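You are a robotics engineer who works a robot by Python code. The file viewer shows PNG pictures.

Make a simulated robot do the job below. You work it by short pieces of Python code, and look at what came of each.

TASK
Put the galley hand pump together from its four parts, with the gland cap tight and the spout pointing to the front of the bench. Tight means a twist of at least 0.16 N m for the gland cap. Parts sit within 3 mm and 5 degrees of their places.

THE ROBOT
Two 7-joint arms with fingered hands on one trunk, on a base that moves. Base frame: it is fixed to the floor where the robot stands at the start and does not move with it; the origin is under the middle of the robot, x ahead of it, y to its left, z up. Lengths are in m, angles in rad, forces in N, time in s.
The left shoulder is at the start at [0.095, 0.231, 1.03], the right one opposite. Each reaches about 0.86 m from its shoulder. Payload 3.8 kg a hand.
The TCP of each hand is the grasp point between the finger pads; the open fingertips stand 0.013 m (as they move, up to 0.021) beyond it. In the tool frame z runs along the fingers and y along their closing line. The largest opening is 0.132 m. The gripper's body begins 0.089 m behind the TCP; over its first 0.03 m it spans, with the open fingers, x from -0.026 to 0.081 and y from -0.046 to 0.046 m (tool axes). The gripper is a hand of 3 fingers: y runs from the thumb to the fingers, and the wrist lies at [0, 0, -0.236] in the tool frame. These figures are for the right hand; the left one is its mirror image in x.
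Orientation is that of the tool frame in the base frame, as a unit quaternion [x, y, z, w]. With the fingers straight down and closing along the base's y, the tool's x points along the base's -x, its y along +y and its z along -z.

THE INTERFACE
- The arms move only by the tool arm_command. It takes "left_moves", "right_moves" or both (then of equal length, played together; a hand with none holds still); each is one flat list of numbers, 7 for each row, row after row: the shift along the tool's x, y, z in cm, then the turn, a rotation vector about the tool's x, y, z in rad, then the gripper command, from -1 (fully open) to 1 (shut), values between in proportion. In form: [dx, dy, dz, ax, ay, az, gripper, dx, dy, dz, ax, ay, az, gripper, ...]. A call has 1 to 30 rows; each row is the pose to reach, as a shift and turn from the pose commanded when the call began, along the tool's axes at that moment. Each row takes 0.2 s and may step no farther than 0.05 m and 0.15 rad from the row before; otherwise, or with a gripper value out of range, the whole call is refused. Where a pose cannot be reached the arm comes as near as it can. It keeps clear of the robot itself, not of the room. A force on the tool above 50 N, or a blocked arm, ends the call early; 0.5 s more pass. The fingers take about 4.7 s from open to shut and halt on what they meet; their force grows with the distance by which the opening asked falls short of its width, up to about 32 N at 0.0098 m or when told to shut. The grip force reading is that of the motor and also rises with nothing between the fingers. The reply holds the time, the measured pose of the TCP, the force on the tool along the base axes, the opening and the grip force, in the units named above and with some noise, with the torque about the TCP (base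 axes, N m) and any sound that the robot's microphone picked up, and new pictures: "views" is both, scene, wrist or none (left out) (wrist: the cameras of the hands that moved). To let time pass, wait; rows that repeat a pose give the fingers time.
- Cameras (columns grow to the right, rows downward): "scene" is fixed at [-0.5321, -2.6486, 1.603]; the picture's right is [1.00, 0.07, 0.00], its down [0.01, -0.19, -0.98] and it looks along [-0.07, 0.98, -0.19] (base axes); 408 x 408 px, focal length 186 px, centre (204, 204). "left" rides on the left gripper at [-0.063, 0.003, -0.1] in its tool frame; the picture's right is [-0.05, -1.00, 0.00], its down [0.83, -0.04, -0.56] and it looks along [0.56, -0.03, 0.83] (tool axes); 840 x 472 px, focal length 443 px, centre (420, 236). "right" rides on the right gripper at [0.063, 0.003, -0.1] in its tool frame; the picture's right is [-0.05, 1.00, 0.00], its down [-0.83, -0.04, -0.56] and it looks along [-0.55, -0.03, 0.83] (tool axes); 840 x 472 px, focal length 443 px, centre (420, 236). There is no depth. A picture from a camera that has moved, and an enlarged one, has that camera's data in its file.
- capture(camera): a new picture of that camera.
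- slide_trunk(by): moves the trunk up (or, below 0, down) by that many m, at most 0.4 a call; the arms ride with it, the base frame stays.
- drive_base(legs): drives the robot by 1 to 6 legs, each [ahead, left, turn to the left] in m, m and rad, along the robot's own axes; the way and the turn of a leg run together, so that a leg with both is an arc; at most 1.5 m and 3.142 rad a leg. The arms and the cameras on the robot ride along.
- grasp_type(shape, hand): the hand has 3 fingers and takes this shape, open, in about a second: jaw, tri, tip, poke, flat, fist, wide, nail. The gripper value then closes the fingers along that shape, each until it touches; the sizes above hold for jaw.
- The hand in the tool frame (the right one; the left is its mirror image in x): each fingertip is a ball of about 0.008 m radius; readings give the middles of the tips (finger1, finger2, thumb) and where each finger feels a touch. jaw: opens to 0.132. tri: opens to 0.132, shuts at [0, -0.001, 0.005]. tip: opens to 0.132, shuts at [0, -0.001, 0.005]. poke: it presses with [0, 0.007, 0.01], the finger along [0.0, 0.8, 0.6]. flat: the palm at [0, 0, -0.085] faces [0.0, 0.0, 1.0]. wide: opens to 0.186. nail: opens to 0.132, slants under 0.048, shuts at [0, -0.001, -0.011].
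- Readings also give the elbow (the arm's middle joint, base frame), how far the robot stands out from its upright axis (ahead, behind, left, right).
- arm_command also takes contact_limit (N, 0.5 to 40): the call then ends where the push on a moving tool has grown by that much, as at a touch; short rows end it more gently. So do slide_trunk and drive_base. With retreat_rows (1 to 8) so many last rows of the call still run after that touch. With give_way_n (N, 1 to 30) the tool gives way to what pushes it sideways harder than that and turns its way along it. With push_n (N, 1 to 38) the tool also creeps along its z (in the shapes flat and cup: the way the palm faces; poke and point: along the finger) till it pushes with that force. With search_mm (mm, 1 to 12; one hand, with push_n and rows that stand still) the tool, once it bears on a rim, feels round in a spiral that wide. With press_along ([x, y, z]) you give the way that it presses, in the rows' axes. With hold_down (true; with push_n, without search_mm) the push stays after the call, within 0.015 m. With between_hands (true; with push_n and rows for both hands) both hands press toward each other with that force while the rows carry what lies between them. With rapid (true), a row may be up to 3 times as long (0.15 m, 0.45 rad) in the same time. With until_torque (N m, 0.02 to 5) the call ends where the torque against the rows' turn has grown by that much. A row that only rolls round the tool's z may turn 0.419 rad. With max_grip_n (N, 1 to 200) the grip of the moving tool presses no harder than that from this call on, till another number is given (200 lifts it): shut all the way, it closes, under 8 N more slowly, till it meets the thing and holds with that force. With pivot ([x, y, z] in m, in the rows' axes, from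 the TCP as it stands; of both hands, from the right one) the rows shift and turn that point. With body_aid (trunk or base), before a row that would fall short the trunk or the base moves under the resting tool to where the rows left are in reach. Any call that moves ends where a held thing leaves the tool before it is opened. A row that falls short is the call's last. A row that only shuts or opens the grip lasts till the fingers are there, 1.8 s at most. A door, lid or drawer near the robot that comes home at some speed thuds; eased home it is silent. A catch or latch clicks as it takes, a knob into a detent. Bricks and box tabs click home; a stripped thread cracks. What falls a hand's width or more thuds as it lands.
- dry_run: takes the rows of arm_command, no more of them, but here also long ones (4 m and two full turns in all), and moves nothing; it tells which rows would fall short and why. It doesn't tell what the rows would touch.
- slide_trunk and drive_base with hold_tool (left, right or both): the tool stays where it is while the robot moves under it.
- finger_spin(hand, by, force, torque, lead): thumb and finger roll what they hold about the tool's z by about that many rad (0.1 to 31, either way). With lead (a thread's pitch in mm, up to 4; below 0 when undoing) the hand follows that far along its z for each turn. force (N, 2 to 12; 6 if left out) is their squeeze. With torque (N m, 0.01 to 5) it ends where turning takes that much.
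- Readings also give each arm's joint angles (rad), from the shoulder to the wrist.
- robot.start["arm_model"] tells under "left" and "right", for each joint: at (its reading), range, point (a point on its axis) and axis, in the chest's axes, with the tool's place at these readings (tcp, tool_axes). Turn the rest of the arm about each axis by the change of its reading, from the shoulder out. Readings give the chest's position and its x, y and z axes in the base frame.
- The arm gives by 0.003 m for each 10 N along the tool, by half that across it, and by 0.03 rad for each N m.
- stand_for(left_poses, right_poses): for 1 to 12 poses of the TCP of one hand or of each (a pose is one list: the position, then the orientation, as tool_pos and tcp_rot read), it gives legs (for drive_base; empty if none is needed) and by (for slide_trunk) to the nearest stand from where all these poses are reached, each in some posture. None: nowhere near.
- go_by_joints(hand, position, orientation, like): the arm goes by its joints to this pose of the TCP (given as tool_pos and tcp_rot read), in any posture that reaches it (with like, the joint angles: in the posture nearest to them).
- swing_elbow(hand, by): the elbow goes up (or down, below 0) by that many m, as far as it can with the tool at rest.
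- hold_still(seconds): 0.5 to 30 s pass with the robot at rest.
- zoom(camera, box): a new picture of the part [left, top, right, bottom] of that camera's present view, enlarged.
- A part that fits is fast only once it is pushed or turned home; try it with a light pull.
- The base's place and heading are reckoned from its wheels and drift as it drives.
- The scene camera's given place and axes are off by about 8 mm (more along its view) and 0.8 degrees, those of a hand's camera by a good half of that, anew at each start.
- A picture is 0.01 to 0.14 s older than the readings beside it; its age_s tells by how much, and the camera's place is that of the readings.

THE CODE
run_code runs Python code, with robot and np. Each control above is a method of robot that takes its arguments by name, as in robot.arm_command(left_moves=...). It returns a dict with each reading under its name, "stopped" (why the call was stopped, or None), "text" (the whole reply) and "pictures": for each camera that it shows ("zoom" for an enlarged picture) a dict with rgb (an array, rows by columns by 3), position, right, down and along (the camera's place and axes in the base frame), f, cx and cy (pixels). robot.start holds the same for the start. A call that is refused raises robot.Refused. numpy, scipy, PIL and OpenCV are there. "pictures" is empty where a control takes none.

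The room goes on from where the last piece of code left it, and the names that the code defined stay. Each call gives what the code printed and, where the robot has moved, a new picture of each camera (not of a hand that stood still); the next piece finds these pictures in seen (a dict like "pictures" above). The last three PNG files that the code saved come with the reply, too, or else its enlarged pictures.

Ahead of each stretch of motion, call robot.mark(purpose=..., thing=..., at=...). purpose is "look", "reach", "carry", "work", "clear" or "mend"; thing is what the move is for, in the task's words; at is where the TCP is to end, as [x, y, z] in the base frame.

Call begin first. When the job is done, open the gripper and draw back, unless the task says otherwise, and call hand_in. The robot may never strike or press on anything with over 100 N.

Request:
begin()

```text
The code runs in /workdir/runs/start0.
t: 0.0
left_tool_pos: [0.4429, 0.2451, 1.1265]
left_tcp_rot: [-0.001, 1.0, -0.001, 0.0]
left_ft_force: [0.4, 0.2, -0.1]
left_moment: [0.02, -0.03, -0.02]
left_width: 0.1316
left_gripper_force: 0.1
left_shape: jaw
left_fingertips: [[-0.0123, 0.0733, 0.0052], [0.0123, 0.0736, 0.0052], [0.0001, -0.0747, 0.0039]]
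left_joint angles: [2.934, 1.367, -1.649, 1.562, -0.92, 2.011, -0.681]
left_elbow: [0.2602, 0.4338, 1.222]
right_tool_pos: [0.3567, -0.1051, 1.1196]
right_tcp_rot: [0.0, 1.0, 0.0, 0.001]
right_ft_force: [-0.8, -0.1, -0.7]
right_moment: [-0.02, 0.02, 0.03]
right_width: 0.1318
right_gripper_force: 0.0
right_shape: jaw
right_fingertips: [[0.0125, 0.0741, 0.0057], [-0.0125, 0.0738, 0.005], [0.0004, -0.0754, 0.0044]]
right_joint angles: [2.681, 1.089, -1.082, 1.777, 2.33, -2.011, -0.028]
right_elbow: [0.3288, -0.3669, 1.2108]
trunk travel left (down, up): [-0.309, 0.173]
robot x, y, heading: [-0.001, 0.0003, -0.008]
stands out: [0.53, 0.287, 0.506, 0.436]
chest position: [0.0541, -0.0001, 1.0099]
chest axes: [[0.8483, 0.0, -0.5294], [0.0, 1.0, 0.0], [0.5294, 0.0, 0.8483]]
at 0 s; pictures: scene, right, left
```

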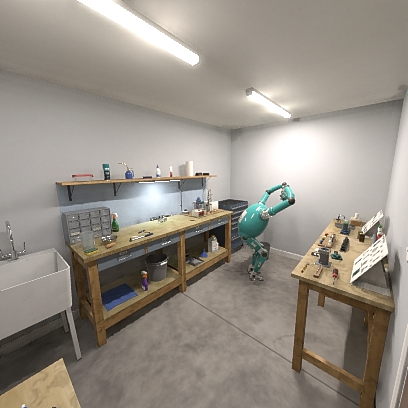

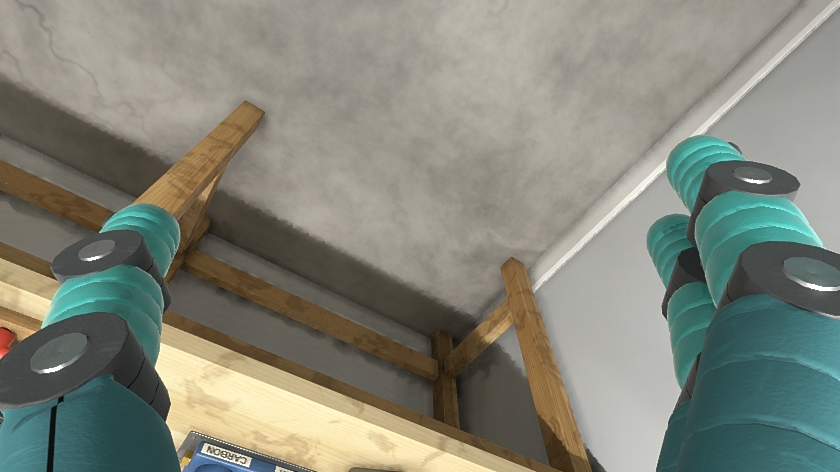

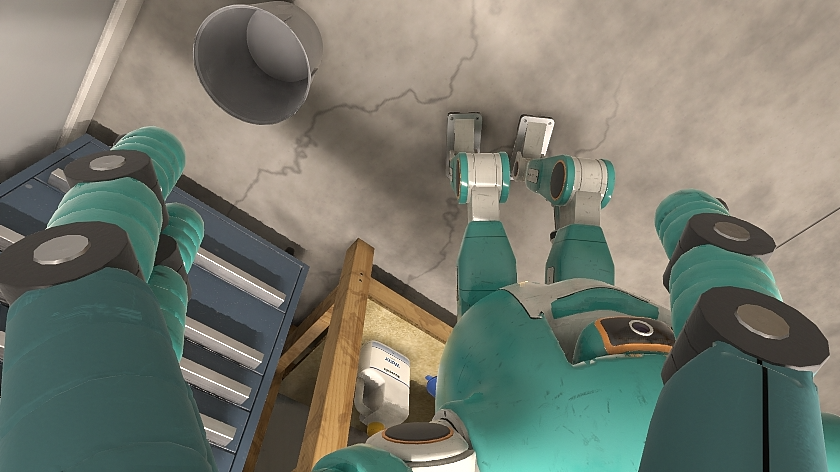

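```python
print(robot.start.keys())
print(robot.start['arm_model'])
for c,p in robot.start['pictures'].items():
    print(c,{k:v for k,v in p.items() if k!='rgb'})
r=robot.zoom(camera='scene',box=[285,195,405,315])
print(r['text'])
r=robot.zoom(camera='scene',box=[60,150,240,330])
```

```text
dict_keys(['stopped', 'text', 't', 'left_tool_pos', 'left_tcp_rot', 'left_ft_force', 'left_moment', 'left_width', 'left_gripper_force', 'left_shape', 'left_fingertips', 'left_joint angles', 'left_elbow', 'right_tool_pos', 'right_tcp_rot', 'right_ft_force', 'right_moment', 'right_width', 'right_gripper_force', 'right_shape', 'right_fingertips', 'right_joint angles', 'right_elbow', 'trunk travel left (down, up)', 'robot x, y, heading', 'stands out', 'chest position', 'chest axes', 'pictures', 'arm_model'])
{'left': {'at': [2.93337, 1.36624, -1.64951, 1.56224, -0.91996, 2.00992, -0.68138], 'range': [[-1.15192, 2.96706], [-0.40143, 2.56563], [-2.56563, 2.56563], [0.03491, 2.51327], [-2.86234, 2.86234], [-2.00713, 2.00713], [-3.00197, 3.00197]], 'point': [[0.02, 0.1739, 0.0], [0.0242, 0.231, 0.0386], [0.0339, 0.2983, 0.1073], [0.064, 0.4346, 0.2871], [0.0915, 0.3885, 0.3712], [0.1437, 0.2465, 0.5055], [0.1728, 0.2463, 0.4588]], 'axis': [[0.0, -0.9553, -0.2955], [-0.9784, -0.0611, 0.1974], [-0.0999, -0.6965, -0.7106], [0.9612, 0.1171, -0.2499], [-0.2581, 0.7019, -0.6638], [0.6601, 0.6299, 0.4094], [-0.5288, 0.0025, 0.8488]], 'slides': [False, False, False, False, False, False, False], 'tcp': [0.2687, 0.2459, 0.3049], 'tool_axes': [[-0.8488, 0.0, -0.5288], [0.0013, 1.0, -0.0021], [0.5288, -0.0025, -0.8488]]}, 'right': {'at': [2.68083, 1.08874, -1.08176, 1.77605, 2.33019, -2.0101, -0.02845], 'range': [[-1.15192, 2.96706], [-0.40143, 2.56563], [-2.56563, 2.56563], [0.03491, 2.51327], [-2.86234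, 2.86234], [-2.00713, 2.00713], [-3.00197, 3.00197]], 'point': [[0.02, -0.1739, 0.0], [0.0291, -0.2315, 0.0369], [0.0594, -0.279, 0.1155], [0.1259, -0.3656, 0.3153], [0.1147, -0.2887, 0.3778], [0.0736, -0.1056, 0.4536], [0.1027, -0.1056, 0.4069]], 'axis': [[0.0, -0.9553, 0.2955], [0.8957, -0.1314, -0.4247], [0.3133, -0.4913, 0.8127], [-0.9389, -0.2886, 0.1875], [-0.2033, 0.9047, 0.3744], [0.8478, -0.0287, 0.5295], [0.5298, 0.0, -0.8481]], 'slides': [False, False, False, False, False, False, False], 'tcp': [0.1988, -0.1056, 0.2531], 'tool_axes': [[-0.8481, 0.0002, -0.5298], [0.0002, 1.0, 0.0001], [0.5298, 0.0, -0.8481]]}}
scene {'position': array([-0.5321, -2.6486,  1.603 ]), 'right': array([0.9975, 0.0709, 0.    ]), 'down': array([ 0.0136, -0.191 , -0.9815]), 'along': array([-0.0696,  0.979 , -0.1914]), 'f': 185.9, 'cx': 204.0, 'cy': 204.0, 'age_s': 0.083}
right {'position': array([ 0.2939, -0.1003,  1.2196]), 'right': array([ 5.060e-02,  9.987e-01, -9.000e-04]), 'down': array([ 0.8308, -0.0415,  0.5551]), 'along': array([ 0.5543, -0.0288, -0.8318]), 'f': 442.8, 'cx': 420.0, 'cy': 236.0, 'age_s': 0.079}
left {'position': array([0.505 , 0.2487, 1.2265]), 'right': array([ 0.0543, -0.9985,  0.0026]), 'down': array([-0.8296, -0.0437,  0.5567]), 'along': array([-0.5558, -0.0324, -0.8307]), 'f': 442.8, 'cx': 420.0, 'cy': 236.0, 'age_s': 0.099}
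3.40 times; it has an f, cx and cy of its own
at 0 s; pictures: 002_zoom.png, 003_zoom.png
```

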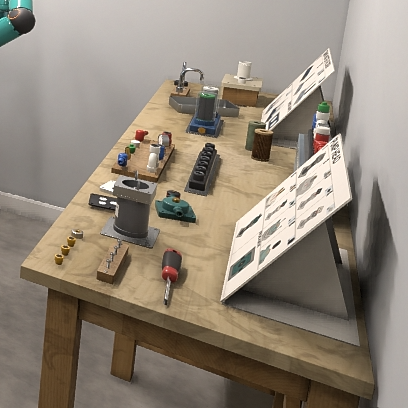

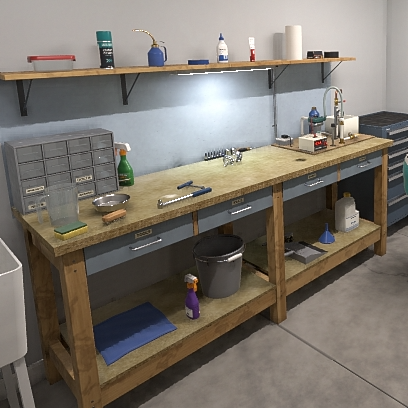

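```python
from PIL import Image
def zs(cam,box,name=None,scale=2):
    r=robot.zoom(camera=cam,box=box)
    p=r['pictures']['zoom']
    if name:
        im=Image.fromarray(p['rgb']); im=im.resize((im.width*scale,im.height*scale),Image.LANCZOS); im.save(name)
    return p
zs('scene',[325,205,375,255],'a.png')
zs('scene',[300,235,350,285],'b.png')
zs('scene',[170,180,230,240],'c.png')
```

```text
at 0 s; pictures: a.png, b.png, c.png
```

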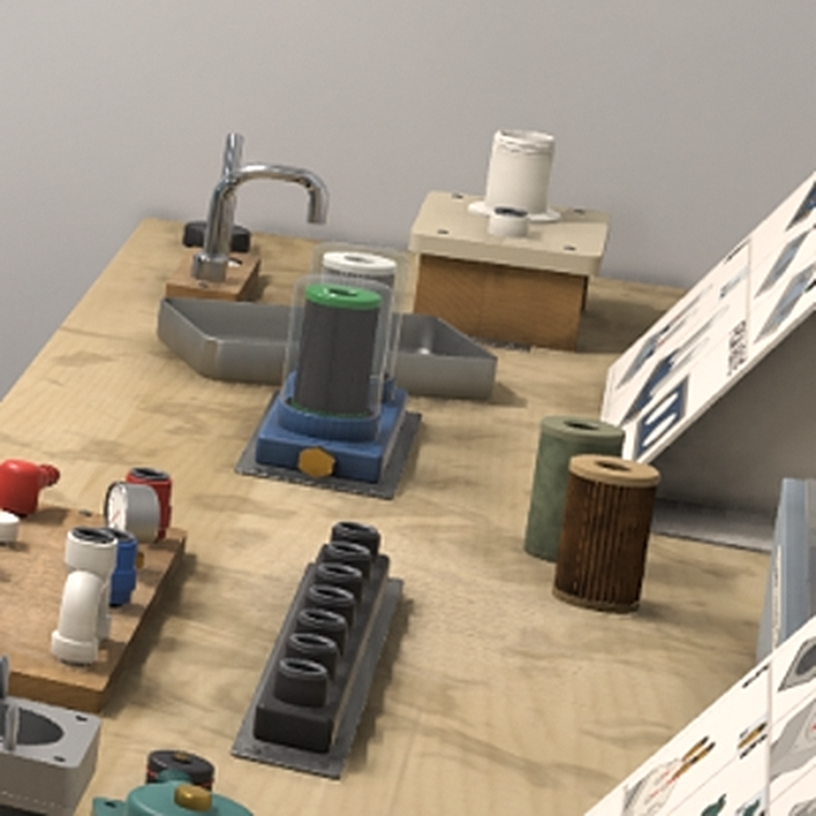

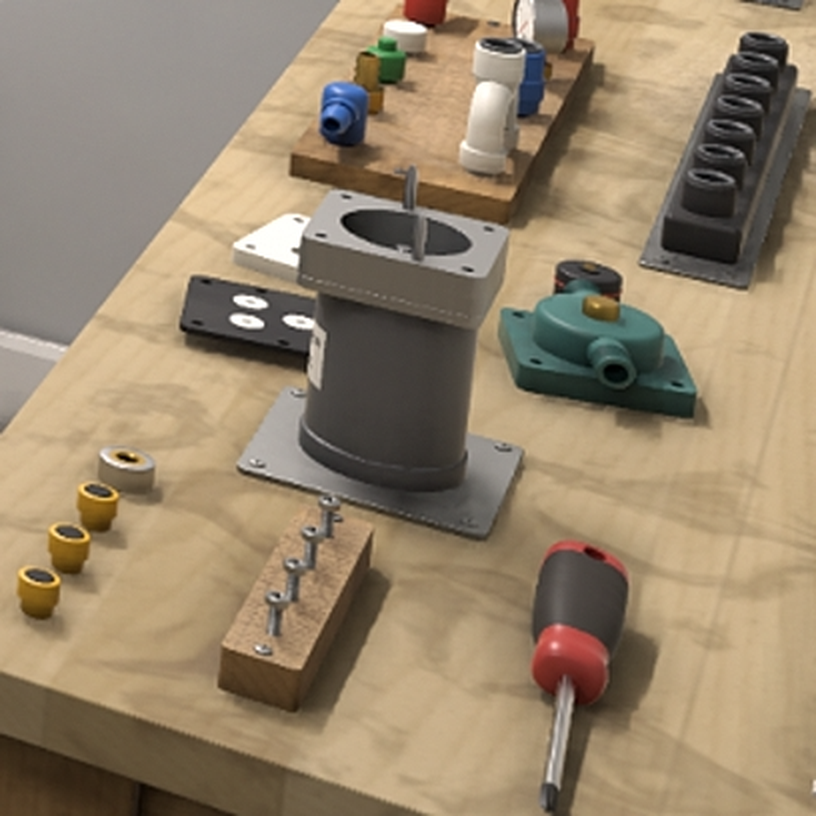

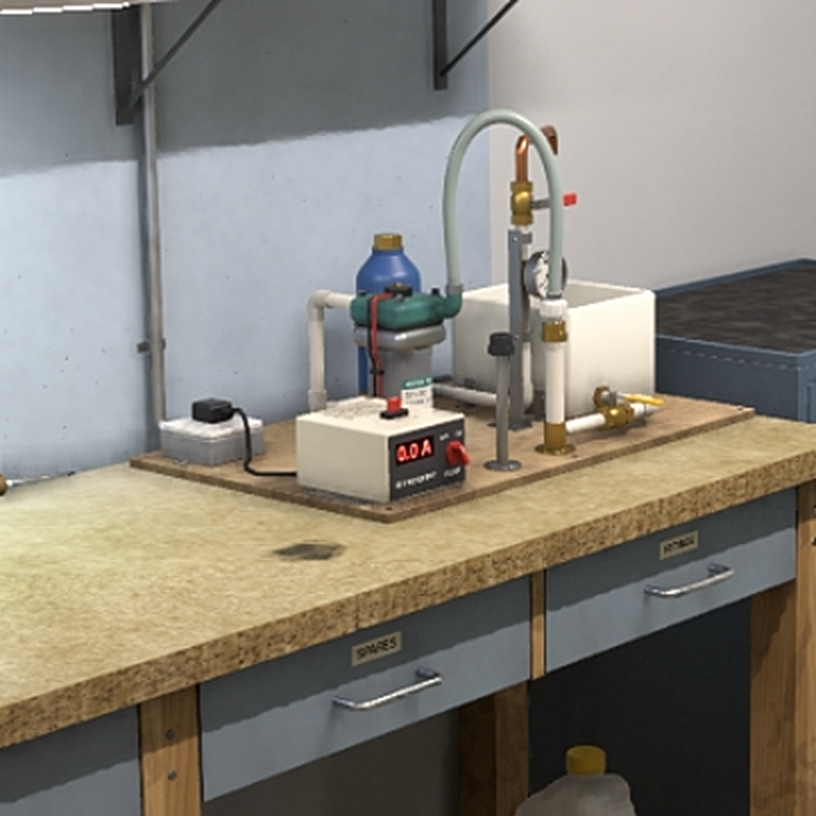

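```python
zs('scene',[330,208,352,230],'a.png')
zs('scene',[346,208,368,230],'b.png')
zs('scene',[265,190,408,408],'c.png')
```

```text
at 0 s; pictures: a.png, b.png, c.png
```

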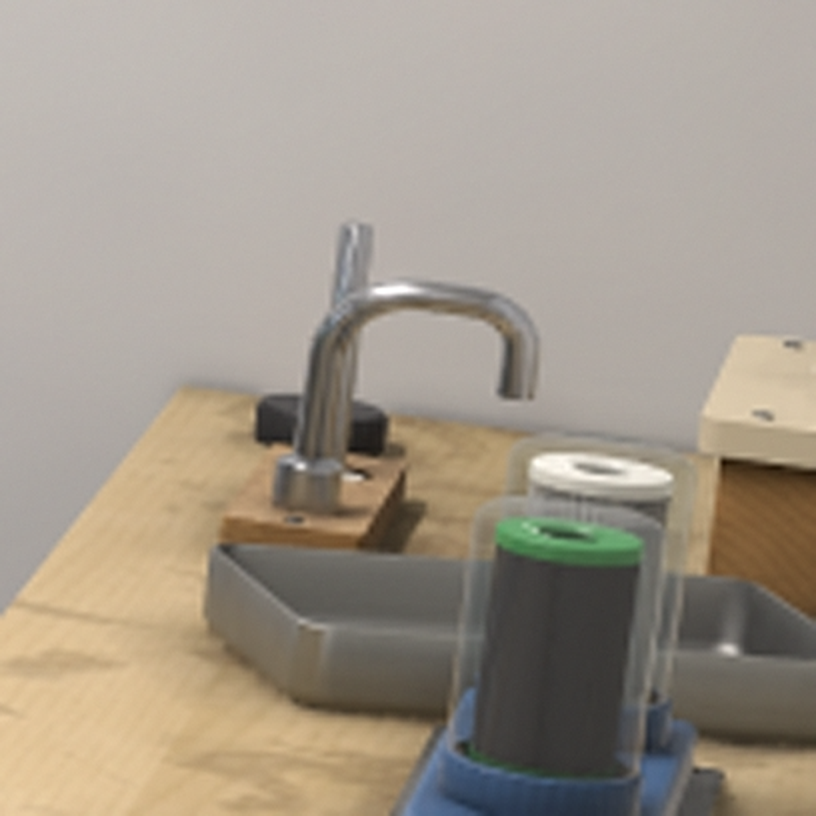

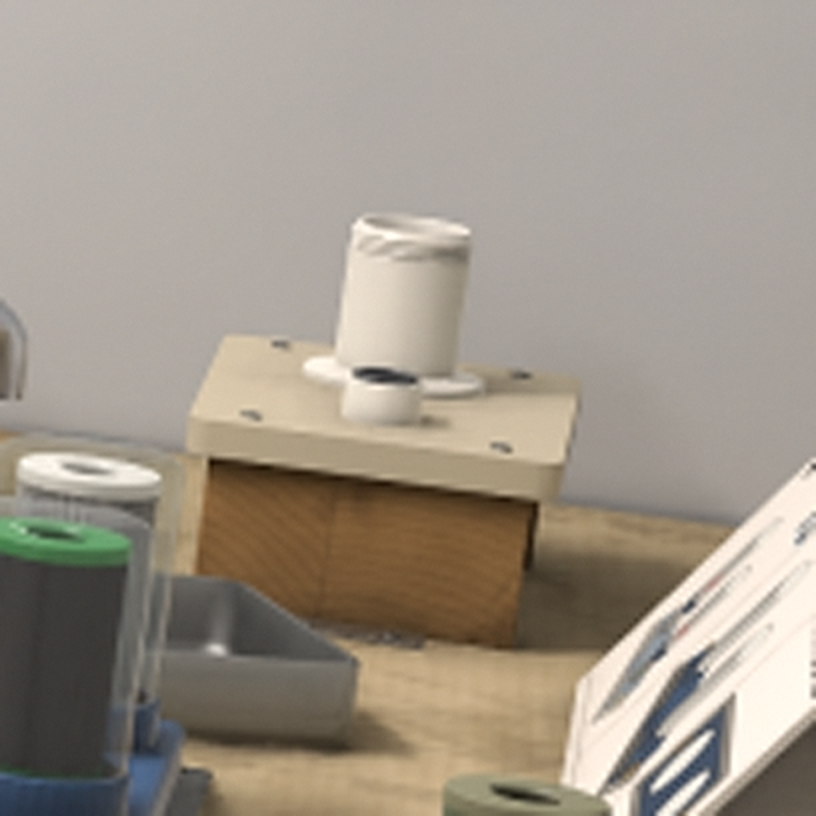

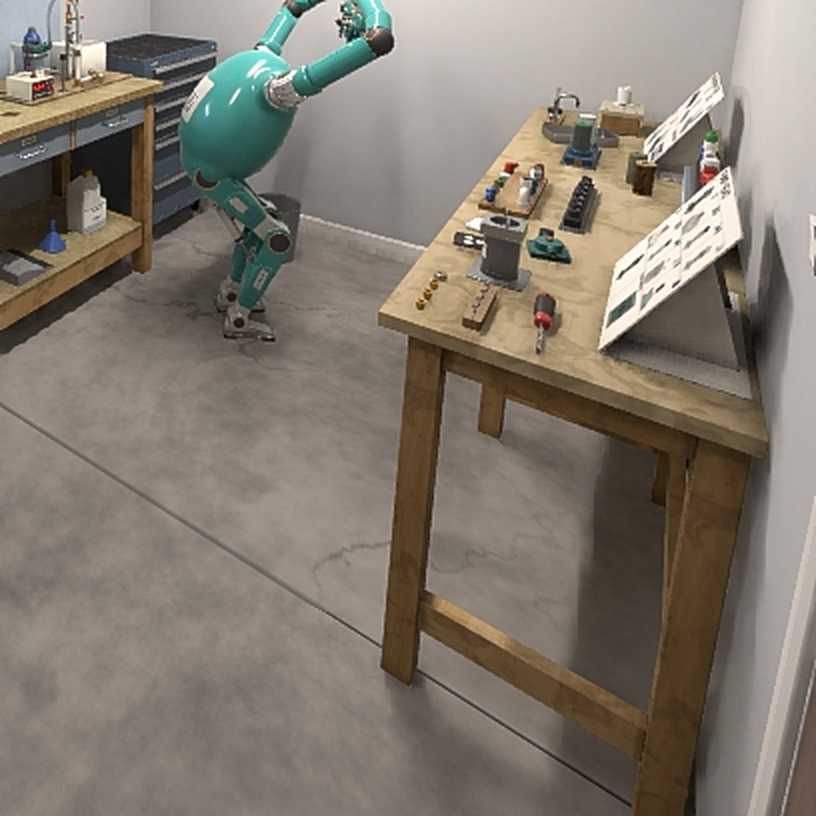

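```python
from scipy.spatial.transform import Rotation as R
np.set_printoptions(precision=4,suppress=True)
def ray(p,u,v):
    d=np.array(p['along'])+np.array(p['right'])*(u-p['cx'])/p['f']+np.array(p['down'])*(v-p['cy'])/p['f']
    return np.array(p['position']),d/np.linalg.norm(d)
def hit(p,u,v,z):
    o,d=ray(p,u,v); return o+d*(z-o[2])/d[2]
def proj(p,X):
    d=np.array(X)-p['position']; z=d@p['along']
    return np.array([p['cx']+p['f']*(d@p['right'])/z,p['cy']+p['f']*(d@p['down'])/z])
def tri(*obs):
    A=np.zeros((3,3));b=np.zeros(3);rs=[]
    for p,u,v in obs:
        o,d=ray(p,u,v);M=np.eye(3)-np.outer(d,d);A+=M;b+=M@o;rs.append((o,M))
    X=np.linalg.solve(A,b)
    return X,[float(np.linalg.norm(M@(X-o))) for o,M in rs]
S=robot.start['pictures']['scene'];Rr=robot.start['pictures']['right'];Ll=robot.start['pictures']['left']
for uv in [(246,101),(266,112),(512,258),(503,266),(524,264),(437,332),(452,334),(208,218),(835,5),(540,285)]:
    print(uv,hit(Rr,*uv,0))
pc=zs('scene',[265,190,408,408])
print(pc['rgb'].shape,pc['f'],pc['cx'],pc['cy'])
for uv in [(410,685),(381,670),(500,438),(478,431),(660,505),(300,220),(420,258),(142,273)]:
    print(uv,hit(pc,uv[0]/2,uv[1]/2,0))
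for z in [.8,.85,.9,.95]:
    print(z,[hit(pc,u/2,v/2,z) for u,v in [(379,311),(537,107),(767,440)]])
print('left cam');
for uv in [(360,240),(80,130),(135,0),(280,40),(305,262)]:
    print(uv,hit(Ll,*uv,0))
```

```text
(246, 101) [ 0.6365 -0.5983  0.    ]
(266, 112) [ 0.6696 -0.5507  0.    ]
(512, 258) [1.2128 0.1675 0.    ]
(503, 266) [1.2459 0.1386 0.    ]
(524, 264) [1.2408 0.2106 0.    ]
(437, 332) [ 1.5561 -0.0994  0.    ]
(452, 334) [ 1.57   -0.0415  0.    ]
(208, 218) [ 1.0027 -0.8219  0.    ]
(835, 5) [0.4768 0.9091 0.    ]
(540, 285) [1.3384 0.2752 0.    ]
(408, 408, 3) 347.9 26.2 26.2
(410, 685) [ 0.1415 -1.4035  0.    ]
(381, 670) [ 0.0918 -1.3769  0.    ]
(500, 438) [ 0.7314 -0.6457  0.    ]
(478, 431) [ 0.6787 -0.6192  0.    ]
(660, 505) [ 1.0332 -0.8779  0.    ]
(300, 220) [0.5494 0.9418 0.    ]
(420, 258) [1.0043 0.548  0.    ]
(142, 273) [-0.3306  0.3099  0.    ]
0.8 [array([ 0.0507, -1.2896,  0.8   ]), array([1.3412, 0.3831, 0.8   ]), array([ 0.5149, -1.6201,  0.8   ])]
0.85 [array([ 0.0144, -1.3742,  0.85  ]), array([1.2246, 0.1943, 0.85  ]), array([ 0.4497, -1.6842,  0.85  ])]
0.9 [array([-0.0219, -1.4588,  0.9   ]), array([1.1079, 0.0055, 0.9   ]), array([ 0.3845, -1.7482,  0.9   ])]
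0.95 [array([-0.0582, -1.5435,  0.95  ]), array([ 0.9913, -0.1833,  0.95  ]), array([ 0.3193, -1.8122,  0.95  ])]
left cam
(360, 240) [-0.3423  0.4009  0.    ]
(80, 130) [-0.0015  1.1943  0.    ]
(135, 0) [0.3436 0.9369 0.    ]
(280, 40) [0.2709 0.593  0.    ]
(305, 262) [-0.445   0.5932  0.    ]
at 0 s; pictures: 010_zoom.png
```

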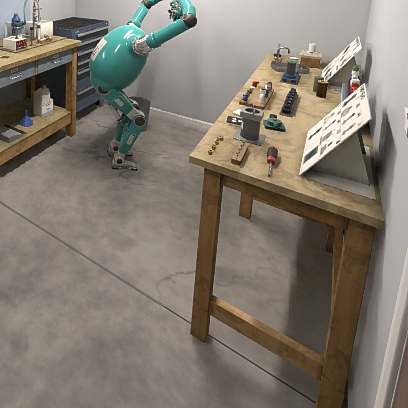

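```python
th=np.radians(-36.5)
A=np.array([np.cos(th),np.sin(th),0]);B=np.array([-np.sin(th),np.cos(th),0]);Z=np.array([0,0,1.])
def ab(X): return np.array([X@A,X@B,X[2]])
def W(a,b,z): return a*A+b*B+z*Z
for z in [.8,.83,.85,.88]:
    print(z,[ab(hit(Rr,u,v,z)) for u,v in [(0,258),(165,323),(545,471)]],[ab(hit(pc,u/2,v/2,z)) for u,v in [(379,311),(537,107)]])
pa=zs('scene',[330,208,352,230]);pb=zs('scene',[346,208,368,230])
for z in [.83,.85]:
  print(z)
  for n,(u,v) in dict(corner=(183,388),blockFL=(222,545),blockFR=(357,560),blockBR=(405,490),cap=(320,450),trayFL=(300,702)).items():
    print(n,ab(hit(pa,u/2,v/2,z)))
  for n,(u,v) in dict(standR=(517,645),standmid=(320,622),trayR=(350,742)).items():
    print(n,ab(hit(pb,u/2,v/2,z)))
for uv in [(246,101),(266,112),(512,258),(503,266),(524,264),(437,332),(452,334),(835,5),(540,285)]:
    print(uv,ab(hit(Rr,*uv,0)))
print('bucket',ab(hit(Ll,280,40,0)),ab(hit(Ll,252,65,0.28)),ab(hit(Ll,310,65,0.28)))
zs('right',[0,240,420,472],'a.png',1)
```

```text
0.8 [array([ 0.8297, -0.1464,  0.8   ]), array([0.8289, 0.0462, 0.8   ]), array([0.8221, 0.708 , 0.8   ])] [array([ 0.8078, -1.0065,  0.8   ]), array([0.8503, 1.1057, 0.8   ])]
0.83 [array([ 0.7915, -0.1292,  0.83  ]), array([0.7908, 0.0497, 0.83  ]), array([0.7845, 0.6641, 0.83  ])] [array([ 0.8205, -1.0603,  0.83  ]), array([0.8614, 0.973 , 0.83  ])]
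0.85 [array([ 0.7661, -0.1177,  0.85  ]), array([0.7654, 0.0519, 0.85  ]), array([0.7594, 0.6349, 0.85  ])] [array([ 0.829 , -1.0961,  0.85  ]), array([0.8688, 0.8846, 0.85  ])]
0.88 [array([ 0.7279, -0.1005,  0.88  ]), array([0.7273, 0.0554, 0.88  ]), array([0.7218, 0.591 , 0.88  ])] [array([ 0.8417, -1.1499,  0.88  ]), array([0.8799, 0.7519, 0.88  ])]
0.83
corner [0.8659 0.9929 0.83  ]
blockFL [0.9126 0.6902 0.83  ]
blockFR [0.9604 0.7016 0.83  ]
blockBR [0.9655 0.8485 0.83  ]
cap [0.9286 0.9037 0.83  ]
trayFL [0.9638 0.447  0.83  ]
standR [1.1876 0.7373 0.83  ]
standmid [1.1233 0.7238 0.83  ]
trayR [1.1398 0.5319 0.83  ]
0.85
corner [0.8732 0.904  0.85  ]
blockFL [0.9187 0.6091 0.85  ]
blockFR [0.9653 0.6202 0.85  ]
blockBR [0.9702 0.7633 0.85  ]
cap [0.9343 0.817  0.85  ]
trayFL [0.9685 0.3722 0.85  ]
standR [1.1865 0.6549 0.85  ]
standmid [1.1239 0.6418 0.85  ]
trayR [1.14   0.4549 0.85  ]
(246, 101) [ 0.8675 -0.1023  0.    ]
(266, 112) [ 0.8659 -0.0444  0.    ]
(512, 258) [0.8753 0.8561 0.    ]
(503, 266) [0.9191 0.8525 0.    ]
(524, 264) [0.8722 0.9073 0.    ]
(437, 332) [1.31   0.8458 0.    ]
(452, 334) [1.2867 0.9005 0.    ]
(835, 5) [-0.1575  1.0144  0.    ]
(540, 285) [0.9122 1.0173 0.    ]
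bucket [-0.135   0.6379  0.    ] [-0.1235  0.6267  0.28  ] [-0.0481  0.5355  0.28  ]
at 0 s; pictures: a.png
```

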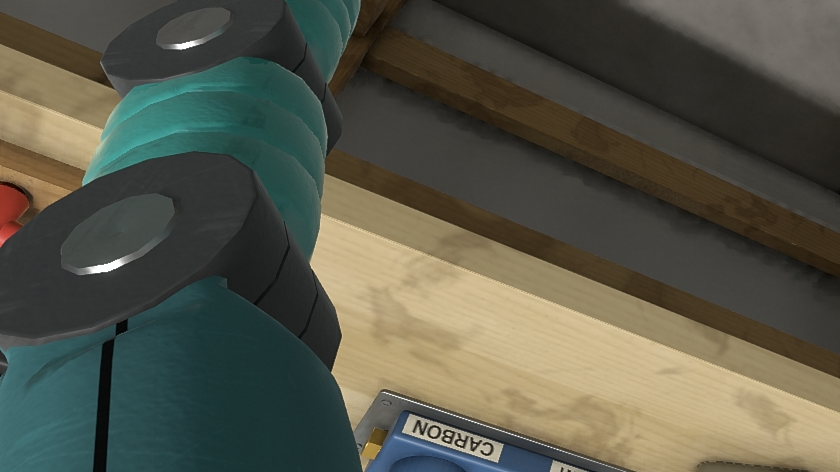

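```python
AM=robot.start['arm_model']
def fk(hand,q,chest_p,chest_R):
    m=AM[hand];T=np.eye(4);pts=[]
    for i in range(7):
        p=np.array(m['point'][i]);ax=np.array(m['axis'][i]);ax/=np.linalg.norm(ax)
        pts.append(T[:3,:3]@p+T[:3,3])
        Ri=R.from_rotvec(ax*(q[i]-m['at'][i])).as_matrix();Ti=np.eye(4);Ti[:3,:3]=Ri;Ti[:3,3]=p-Ri@p
        T=T@Ti
    tcp=T[:3,:3]@np.array(m['tcp'])+T[:3,3];Rt=T[:3,:3]@np.array(m['tool_axes']).T
    return chest_p+chest_R@tcp,chest_R@Rt,np.array([chest_p+chest_R@p for p in pts])
s=robot.start
cp=np.array(s['chest position']);cR=np.array(s['chest axes']).T
print(fk('right',s['right_joint angles'],cp,cR))
print(fk('left',s['left_joint angles'],cp,cR))
def down(yaw): # fingers down, yaw 0 = start orientation
    return R.from_euler('z',yaw)*R.from_quat([0,1,0,0])
for hand in ['left','right']:
  for yaw in [th,0]:
    poses=[list(W(*x))+list(down(yaw).as_quat()) for x in [(0.89,0.85,0.87),(0.9,0.66,0.92),(1.08,0.8,1.0),(1.08,0.8,1.12),(0.9,0.75,1.12)]]
    r=robot.stand_for(**{hand+'_poses':poses});print(hand,yaw,r['text'])
zs('scene',[230,175,310,290],'a.png')
```

```text
(array([ 0.3567, -0.106 ,  1.1192]), array([[-0.9999,  0.0004,  0.0009],
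       [ 0.0004,  1.    , -0.0016],
       [-0.0009, -0.0016, -0.9999]]), array([[ 0.0711, -0.174 ,  0.9993],
       [ 0.0983, -0.2316,  1.0258],
       [ 0.1656, -0.2791,  1.0764],
       [ 0.3278, -0.3658,  1.2107],
       [ 0.3513, -0.2888,  1.2696],
       [ 0.3565, -0.1057,  1.3556],
       [ 0.3565, -0.1057,  1.3006]]))
(array([0.4432, 0.2461, 1.1267]), array([[-1.    , -0.0007, -0.0004],
       [-0.0007,  1.    , -0.0027],
       [ 0.0004, -0.0027, -1.    ]]), array([[0.0711, 0.1738, 0.9993],
       [0.0951, 0.2309, 1.0298],
       [0.1396, 0.2982, 1.083 ],
       [0.2602, 0.4347, 1.2196],
       [0.328 , 0.3887, 1.2765],
       [0.4433, 0.2468, 1.363 ],
       [0.4433, 0.2466, 1.308 ]]))
left -0.6370451769779303 legs: [[0.825, 0.0, 0.0], [0.0, 0.0, -0.262]]
by: 0.1
left 0 legs: [[0.825, 0.0, 0.0], [0.0, 0.0, -0.262]]
by: 0.1
right -0.6370451769779303 legs: [[0.825, 0.15, 0.0]]
by: 0.1
right 0 legs: [[0.825, 0.15, 0.0]]
by: 0.1
at 0 s; pictures: scene, a.png
```

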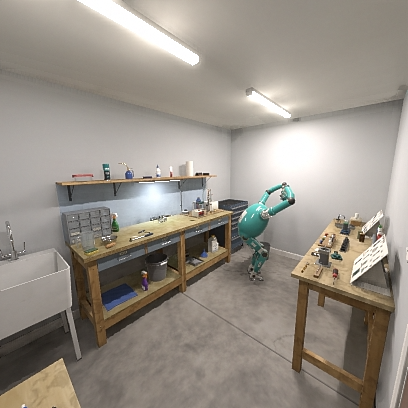

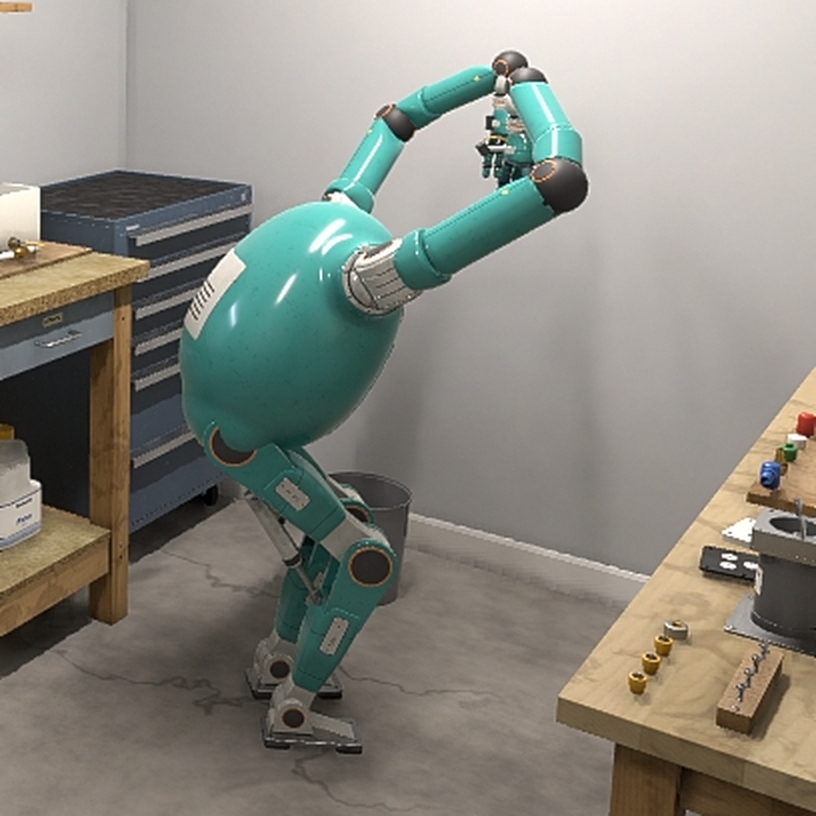

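```python
robot.mark(purpose='reach',thing='galley hand pump parts',at=[0.86,0.22,1.27])
r=robot.slide_trunk(by=0.14);print(r['text'])
P1=robot.capture(camera='right')['pictures']['right']
r=robot.drive_base(legs=[[0.42,-0.03,0]]);print(r['text'])
```

```text
t: 2.2
left_tool_pos: [0.4455, 0.245, 1.2642]
left_tcp_rot: [0.0, 1.0, -0.001, -0.003]
left_ft_force: [1.1, 0.3, 0.2]
left_moment: [-0.01, 0.03, -0.01]
left_width: 0.1316
left_gripper_force: 0.1
left_shape: jaw
left_fingertips: [[-0.0123, 0.0733, 0.0052], [0.0123, 0.0736, 0.0052], [0.0001, -0.0747, 0.0039]]
left_joint angles: [2.449, 1.246, -1.477, 1.414, -1.004, 2.007, -0.773]
left_elbow: [0.2453, 0.4186, 1.3605]
right_tool_pos: [0.3579, -0.1054, 1.2577]
right_tcp_rot: [0.0, 1.0, -0.001, -0.002]
right_ft_force: [0.6, 0.5, 0.2]
right_moment: [-0.01, 0.0, 0.01]
right_width: 0.1318
right_gripper_force: 0.0
right_shape: jaw
right_fingertips: [[0.0125, 0.0741, 0.0057], [-0.0125, 0.0738, 0.005], [0.0004, -0.0754, 0.0044]]
right_joint angles: [2.318, 1.012, -1.058, 1.67, 2.232, -2.011, -0.164]
right_elbow: [0.2918, -0.363, 1.3512]
trunk travel left (down, up): [-0.449, 0.033]
robot x, y, heading: [-0.0009, 0.0003, -0.008]
stands out: [0.533, 0.28, 0.488, 0.431]
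chest position: [0.0112, 0.0008, 1.1511]
chest axes: [[0.9621, 0.0, -0.2727], [0.0, 1.0, 0.0], [0.2727, 0.0, 0.9621]]
t: 5.2
left_tool_pos: [0.8584, 0.2156, 1.2655]
left_tcp_rot: [0.002, 1.0, -0.001, -0.002]
left_ft_force: [0.7, -0.7, 0.0]
left_moment: [-0.02, 0.01, -0.01]
left_width: 0.1316
left_gripper_force: 0.1
left_shape: jaw
left_fingertips: [[-0.0123, 0.0733, 0.0052], [0.0123, 0.0736, 0.0052], [0.0001, -0.0747, 0.0039]]
left_joint angles: [2.45, 1.248, -1.477, 1.414, -1.004, 2.009, -0.771]
left_elbow: [0.6585, 0.387, 1.3621]
right_tool_pos: [0.7706, -0.1366, 1.2595]
right_tcp_rot: [0.001, 1.0, 0.0, -0.002]
right_ft_force: [-1.4, -0.5, -0.7]
right_moment: [-0.01, 0.0, 0.01]
right_width: 0.1318
right_gripper_force: 0.1
right_shape: jaw
right_fingertips: [[0.0125, 0.0741, 0.0057], [-0.0125, 0.0738, 0.005], [0.0004, -0.0754, 0.0044]]
right_joint angles: [2.321, 1.012, -1.058, 1.67, 2.232, -2.011, -0.162]
right_elbow: [0.7067, -0.3912, 1.3519]
trunk travel left (down, up): [-0.447, 0.034]
robot x, y, heading: [0.4159, -0.0322, -0.006]
stands out: [0.532, 0.28, 0.488, 0.431]
chest position: [0.4256, -0.0308, 1.1515]
chest axes: [[0.9623, -0.0011, -0.2722], [0.0012, 1.0, 0.0], [0.2722, -0.0004, 0.9623]]
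at 5 s; pictures: scene, right, left
```

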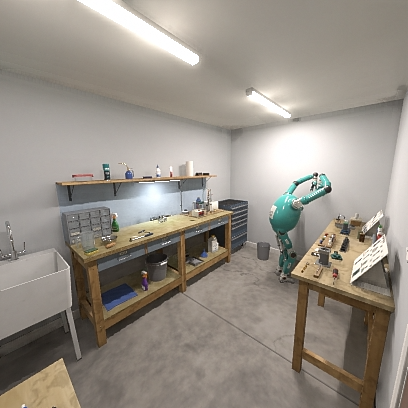

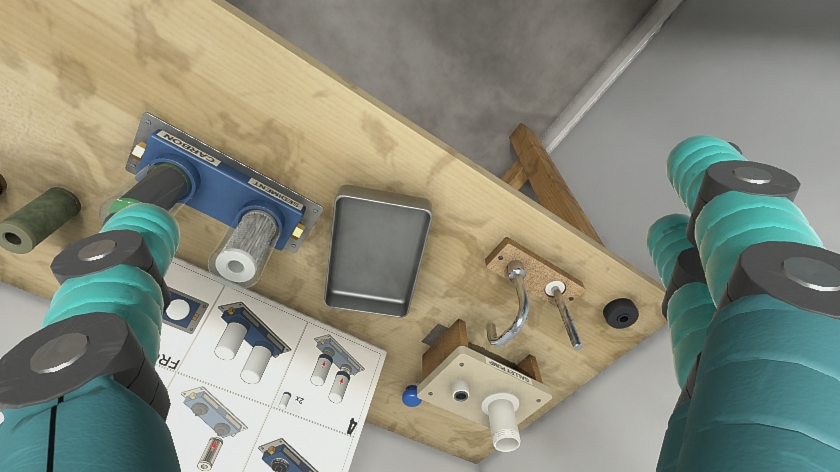

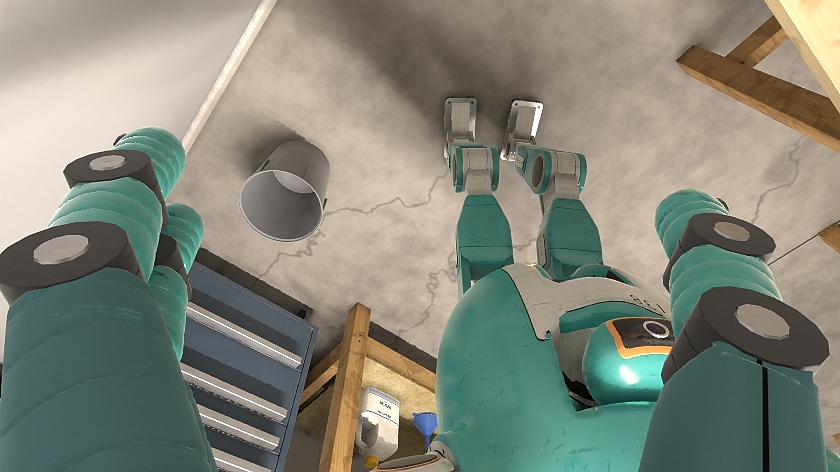

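```python
P2=seen['right']
def zr(cam,box,name):
    r=robot.zoom(camera=cam,box=box);p=r['pictures']['zoom'];Image.fromarray(p['rgb']).save(name);return p
Z1=zr('right',[450,230,670,354],'a.png')
Z2=zr('right',[360,330,600,465],'b.png')
Z3=zr('right',[580,290,660,335],'c.png')
print(Z1['rgb'].shape)
```

```text
(472, 840, 3)
at 5 s; pictures: a.png, b.png, c.png
```

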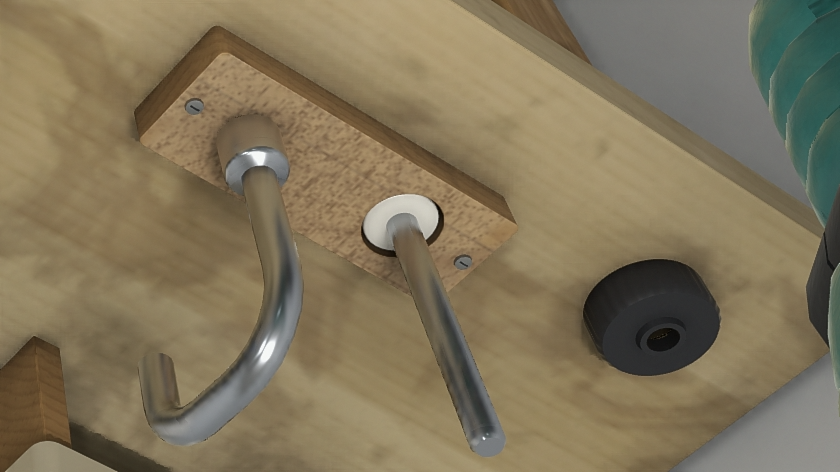

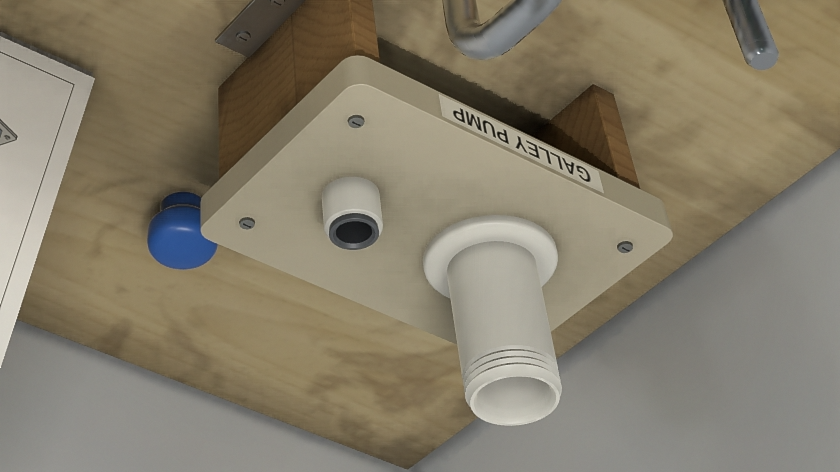

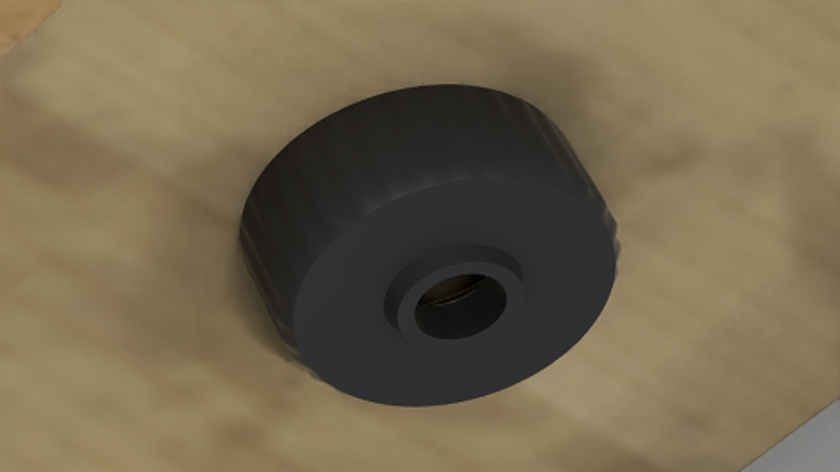

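```python
Image.fromarray(P1['rgb']).save('a.png')
for n,o in dict(rodtop=[(pa,357/2,226/2),(Z1,489,443)],barreltop=[(pb,412/2,226/2),(Z2,513,400)],socket=[(pb,385/2,376/2),(Z2,353,231)],cap=[(pa,322/2,405/2),(Z3,460,305)],spoutend=[(pa,517/2,397/2),(Z1,155,360)]).items():
    X,e=tri(*o);print(n,ab(X),e)
for z in [.82,.85]:
    print(z,'knob',ab(hit(Z2,182,205,z)),'backcorner',ab(hit(Z2,410,468,z)),'edge',ab(hit(P2,212,0,z)),ab(hit(P2,600,250,z)))
```

```text
rodtop [0.9263 0.7472 0.9563] [0.019016803907988544, 0.019016803907988364]
barreltop [1.124  0.7848 0.9803] [0.014799519403471661, 0.014799519403471614]
socket [1.1215 0.6989 0.9313] [0.01646862851191939, 0.016468628511919523]
cap [0.9116 0.8787 0.8445] [0.020810610130110947, 0.02081061013011081]
spoutend [0.9945 0.6584 0.9083] [0.019914597659888827, 0.01991459765988911]
0.82 knob [1.2477 0.6906 0.82  ] backcorner [1.3869 0.9527 0.82  ] edge [0.8168 0.156  0.82  ] [0.8219 0.7507 0.82  ]
0.85 knob [1.2145 0.6697 0.85  ] backcorner [1.346  0.9173 0.85  ] edge [0.8075 0.1648 0.85  ] [0.8123 0.7265 0.85  ]
at 5 s; pictures: a.png
```

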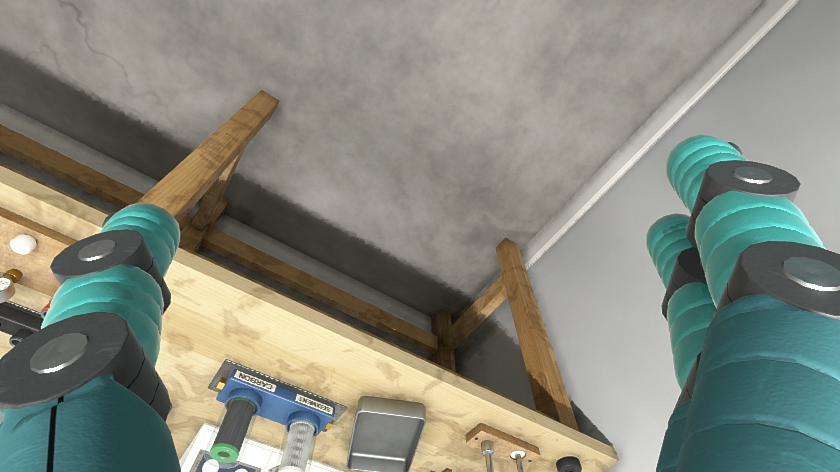

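```python
for n,o in dict(piston=[(P1,519,454),(P2,555.5,288.5)],platecorner=[(P1,226,359),(P2,144,112)],pc2=[(P1,347,406),(P2,323,205)],blockc=[(P1,480,423),(P2,507,237)]).items():
    X,e=tri(*o);print(n,ab(X),e)
print('wall',ab(hit(P2,662,0,0)),ab(hit(P2,541,141,0)),ab(hit(seen['left'],276,0,0)),ab(hit(seen['left'],190,160,0)))
from scipy.optimize import least_squares
def ik(hand,pos,Rm,cp,cR,q0,w=0.02,extra=None):
    rg=np.array(AM[hand]['range'])
    def f(q):
        p,Rt,pts=fk(hand,q,cp,cR)
        e=[*(p-pos)*10,*R.from_matrix(Rt@Rm.T).as_rotvec()*3,*(w*(q-q0))]
        if extra: e+=extra(q,pts)
        return np.array(e)
    so=least_squares(f,np.clip(q0,rg[:,0]+1e-3,rg[:,1]-1e-3),bounds=(rg[:,0],rg[:,1]))
    p,Rt,pts=fk(hand,so.x,cp,cR)
    return so.x,np.linalg.norm(p-pos),np.linalg.norm(R.from_matrix(Rt@Rm.T).as_rotvec()),pts
qL=np.array(r['left_joint angles'])
def chest(a,b,h):
    Rz=R.from_euler('z',th+h).as_matrix()
    return W(a,b,0)+Rz@np.array([0.011,0,1.151]),Rz@R.from_euler('y',0.276).as_matrix()
T=dict(cap=(0.89,0.88,0.84),capup=(0.89,0.88,1.0),rod=(0.905,0.75,0.94),rodup=(0.905,0.75,1.1),barrel=(1.11,0.79,0.98),barrelup=(1.11,0.79,1.12),knob=(1.24,0.69,0.85),knobup=(1.24,0.69,1.03),spout=(0.91,0.67,0.92))
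for st in [(0.58,0.36,0),(0.62,0.38,0),(0.6,0.42,-0.2),(0.6,0.45,-0.4)]:
    cp,cR=chest(*st);print(st)
    for n,x in T.items():
        q,e,er,pts=ik('left',W(*x),down(0).as_matrix(),cp,cR,qL)
        print('  ',n,q.round(2),round(e,4),round(er,3),'elbow',ab(pts[3]).round(2))
zs('scene',[255,165,355,290],'a.png')
```

```text
piston [0.8884 0.7106 0.8702] [0.003552846700675013, 0.003552846700675079]
platecorner [0.9577 0.1414 0.8588] [0.0012845509814391157, 0.0012845509814388412]
pc2 [0.9542 0.3669 0.8608] [0.0011745568112717557, 0.0011745568112717065]
blockc [0.8626 0.5986 0.8597] [0.0014996482876919394, 0.0014996482876919164]
wall [0.397 0.938 0.   ] [0.8815 0.9356 0.    ] [0.253  0.9397 0.    ] [-0.3482  0.9267 -0.    ]
(0.58, 0.36, 0)
   cap [ 1.86  2.01 -2.14  1.97 -1.49  0.98 -0.7 ] 0.0 0.0 elbow [0.64 0.91 1.24]
   capup [ 2.14  2.19 -1.85  1.98 -1.37  1.57 -0.74] 0.0 0.0 elbow [0.59 0.91 1.23]
   rod [ 2.03  1.97 -1.89  2.29 -1.44  1.31 -0.26] 0.0 0.0 elbow [0.66 0.91 1.25]
   rodup [ 2.3   1.97 -1.62  2.13 -1.13  1.78 -0.29] 0.0 0.0 elbow [0.66 0.9  1.26]
   barrel [ 1.93  1.44 -1.74  1.38 -1.24  1.42 -0.64] 0.0 0.0 elbow [0.82 0.85 1.25]
   barrelup [ 2.16  1.4  -1.67  1.19 -1.22  1.75 -0.71] 0.0 0.0 elbow [0.82 0.83 1.29]
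   knob [ 1.69  0.72 -1.66  0.49 -1.2   1.35 -0.85] 0.0001 0.0 elbow [0.95 0.69 1.14]
   knobup [ 1.97  0.76 -1.66  0.39 -1.2   1.66 -0.9 ] 0.0002 0.0 elbow [0.94 0.67 1.23]
   spout [ 1.95  1.73 -1.82  2.39 -1.5   1.22  0.07] 0.0 0.0 elbow [0.73 0.89 1.26]
(0.62, 0.38, 0)
   cap [ 1.91  2.14 -2.2   2.13 -1.6   1.01 -0.62] 0.0 0.0 elbow [0.64 0.93 1.24]
   capup [ 2.17  2.32 -1.83  2.15 -1.38  1.62 -0.69] 0.0 0.0 elbow [0.59 0.92 1.22]
   rod [ 2.06  2.05 -1.9   2.45 -1.47  1.33 -0.17] 0.0 0.0 elbow [0.68 0.93 1.25]
   rodup [ 2.34  2.04 -1.57  2.27 -1.07  1.8  -0.18] 0.0 0.0 elbow [0.68 0.93 1.25]
   barrel [ 1.97  1.54 -1.76  1.62 -1.26  1.39 -0.52] 0.0 0.0 elbow [0.83 0.88 1.26]
   barrelup [ 2.2   1.52 -1.66  1.44 -1.2   1.74 -0.56] 0.0 0.0 elbow [0.83 0.87 1.3 ]
   knob [ 1.73  0.94 -1.7   0.99 -1.26  1.25 -0.57] 0.0 0.0 elbow [0.96 0.76 1.17]
   knobup [ 2.01  1.01 -1.66  0.95 -1.2   1.57 -0.6 ] 0.0 0.0 elbow [0.95 0.76 1.26]
   spout [ 0.87  1.65 -0.56  2.51 -1.52  1.49  0.21] 0.0006 0.002 elbow [0.76 0.93 1.18]
(0.6, 0.42, -0.2)
   cap [ 2.01  2.46 -2.29  2.26 -1.73  1.13 -0.55] 0.0 0.0 elbow [0.63 0.95 1.21]
   capup [ 1.86  2.57 -1.62  2.28 -1.31  1.54 -0.65] 0.0004 0.001 elbow [0.6  0.94 1.24]
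   rod [ 2.92  2.57 -2.5   2.51 -1.66  1.9  -0.08] 0.0039 0.01 elbow [0.7  0.95 1.08]
   rodup [ 2.35  2.21 -1.5   2.38 -1.02  1.89 -0.01] 0.0 0.0 elbow [0.72 0.96 1.23]
   barrel [ 2.02  1.78 -1.83  1.77 -1.3   1.4  -0.4 ] 0.0 0.0 elbow [0.84 0.92 1.26]
   barrelup [ 2.24  1.75 -1.67  1.6  -1.23  1.79 -0.43] 0.0 0.0 elbow [0.84 0.91 1.28]
   knob [ 1.71  1.18 -1.75  1.2  -1.26  1.19 -0.43] 0.0 0.0 elbow [0.98 0.8  1.19]
   knobup [ 2.01  1.27 -1.7   1.17 -1.21  1.54 -0.46] 0.0 0.0 elbow [0.96 0.8  1.26]
   spout [-0.81  1.95  0.97  2.51 -1.48  1.23  0.33] 0.0021 0.006 elbow [0.8  0.93 1.25]
(0.6, 0.45, -0.4)
   cap [ 1.39  2.57 -2.09  2.38 -1.66  0.74 -0.51] 0.0001 0.0 elbow [0.7  0.94 1.3 ]
   capup [ 1.68  2.57 -1.57  2.27 -1.26  1.55 -0.5 ] 0.0574 0.151 elbow [0.7  0.95 1.27]
   rod [ 2.31  2.57 -2.07  2.51 -1.49  1.66 -0.12] 0.0329 0.086 elbow [0.73 0.97 1.16]
   rodup [ 2.33  2.44 -1.35  2.49 -0.91  2.01  0.12] 0.0 0.0 elbow [0.76 0.97 1.19]
   barrel [ 2.09  2.09 -1.88  1.94 -1.36  1.46 -0.31] 0.0 0.0 elbow [0.85 0.94 1.24]
   barrelup [ 2.27  2.04 -1.63  1.77 -1.26  1.89 -0.31] 0.0 0.0 elbow [0.87 0.93 1.25]
   knob [ 1.72  1.47 -1.85  1.45 -1.26  1.1  -0.3 ] 0.0 0.0 elbow [1.01 0.83 1.21]
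   knobup [ 2.04  1.58 -1.76  1.42 -1.23  1.53 -0.32] 0.0 0.0 elbow [0.98 0.84 1.27]
   spout [ 0.11  2.57 -0.3   2.51 -0.98  0.6  -0.01] 0.039 0.103 elbow [0.87 0.8  1.4 ]
at 5 s; pictures: a.png
```

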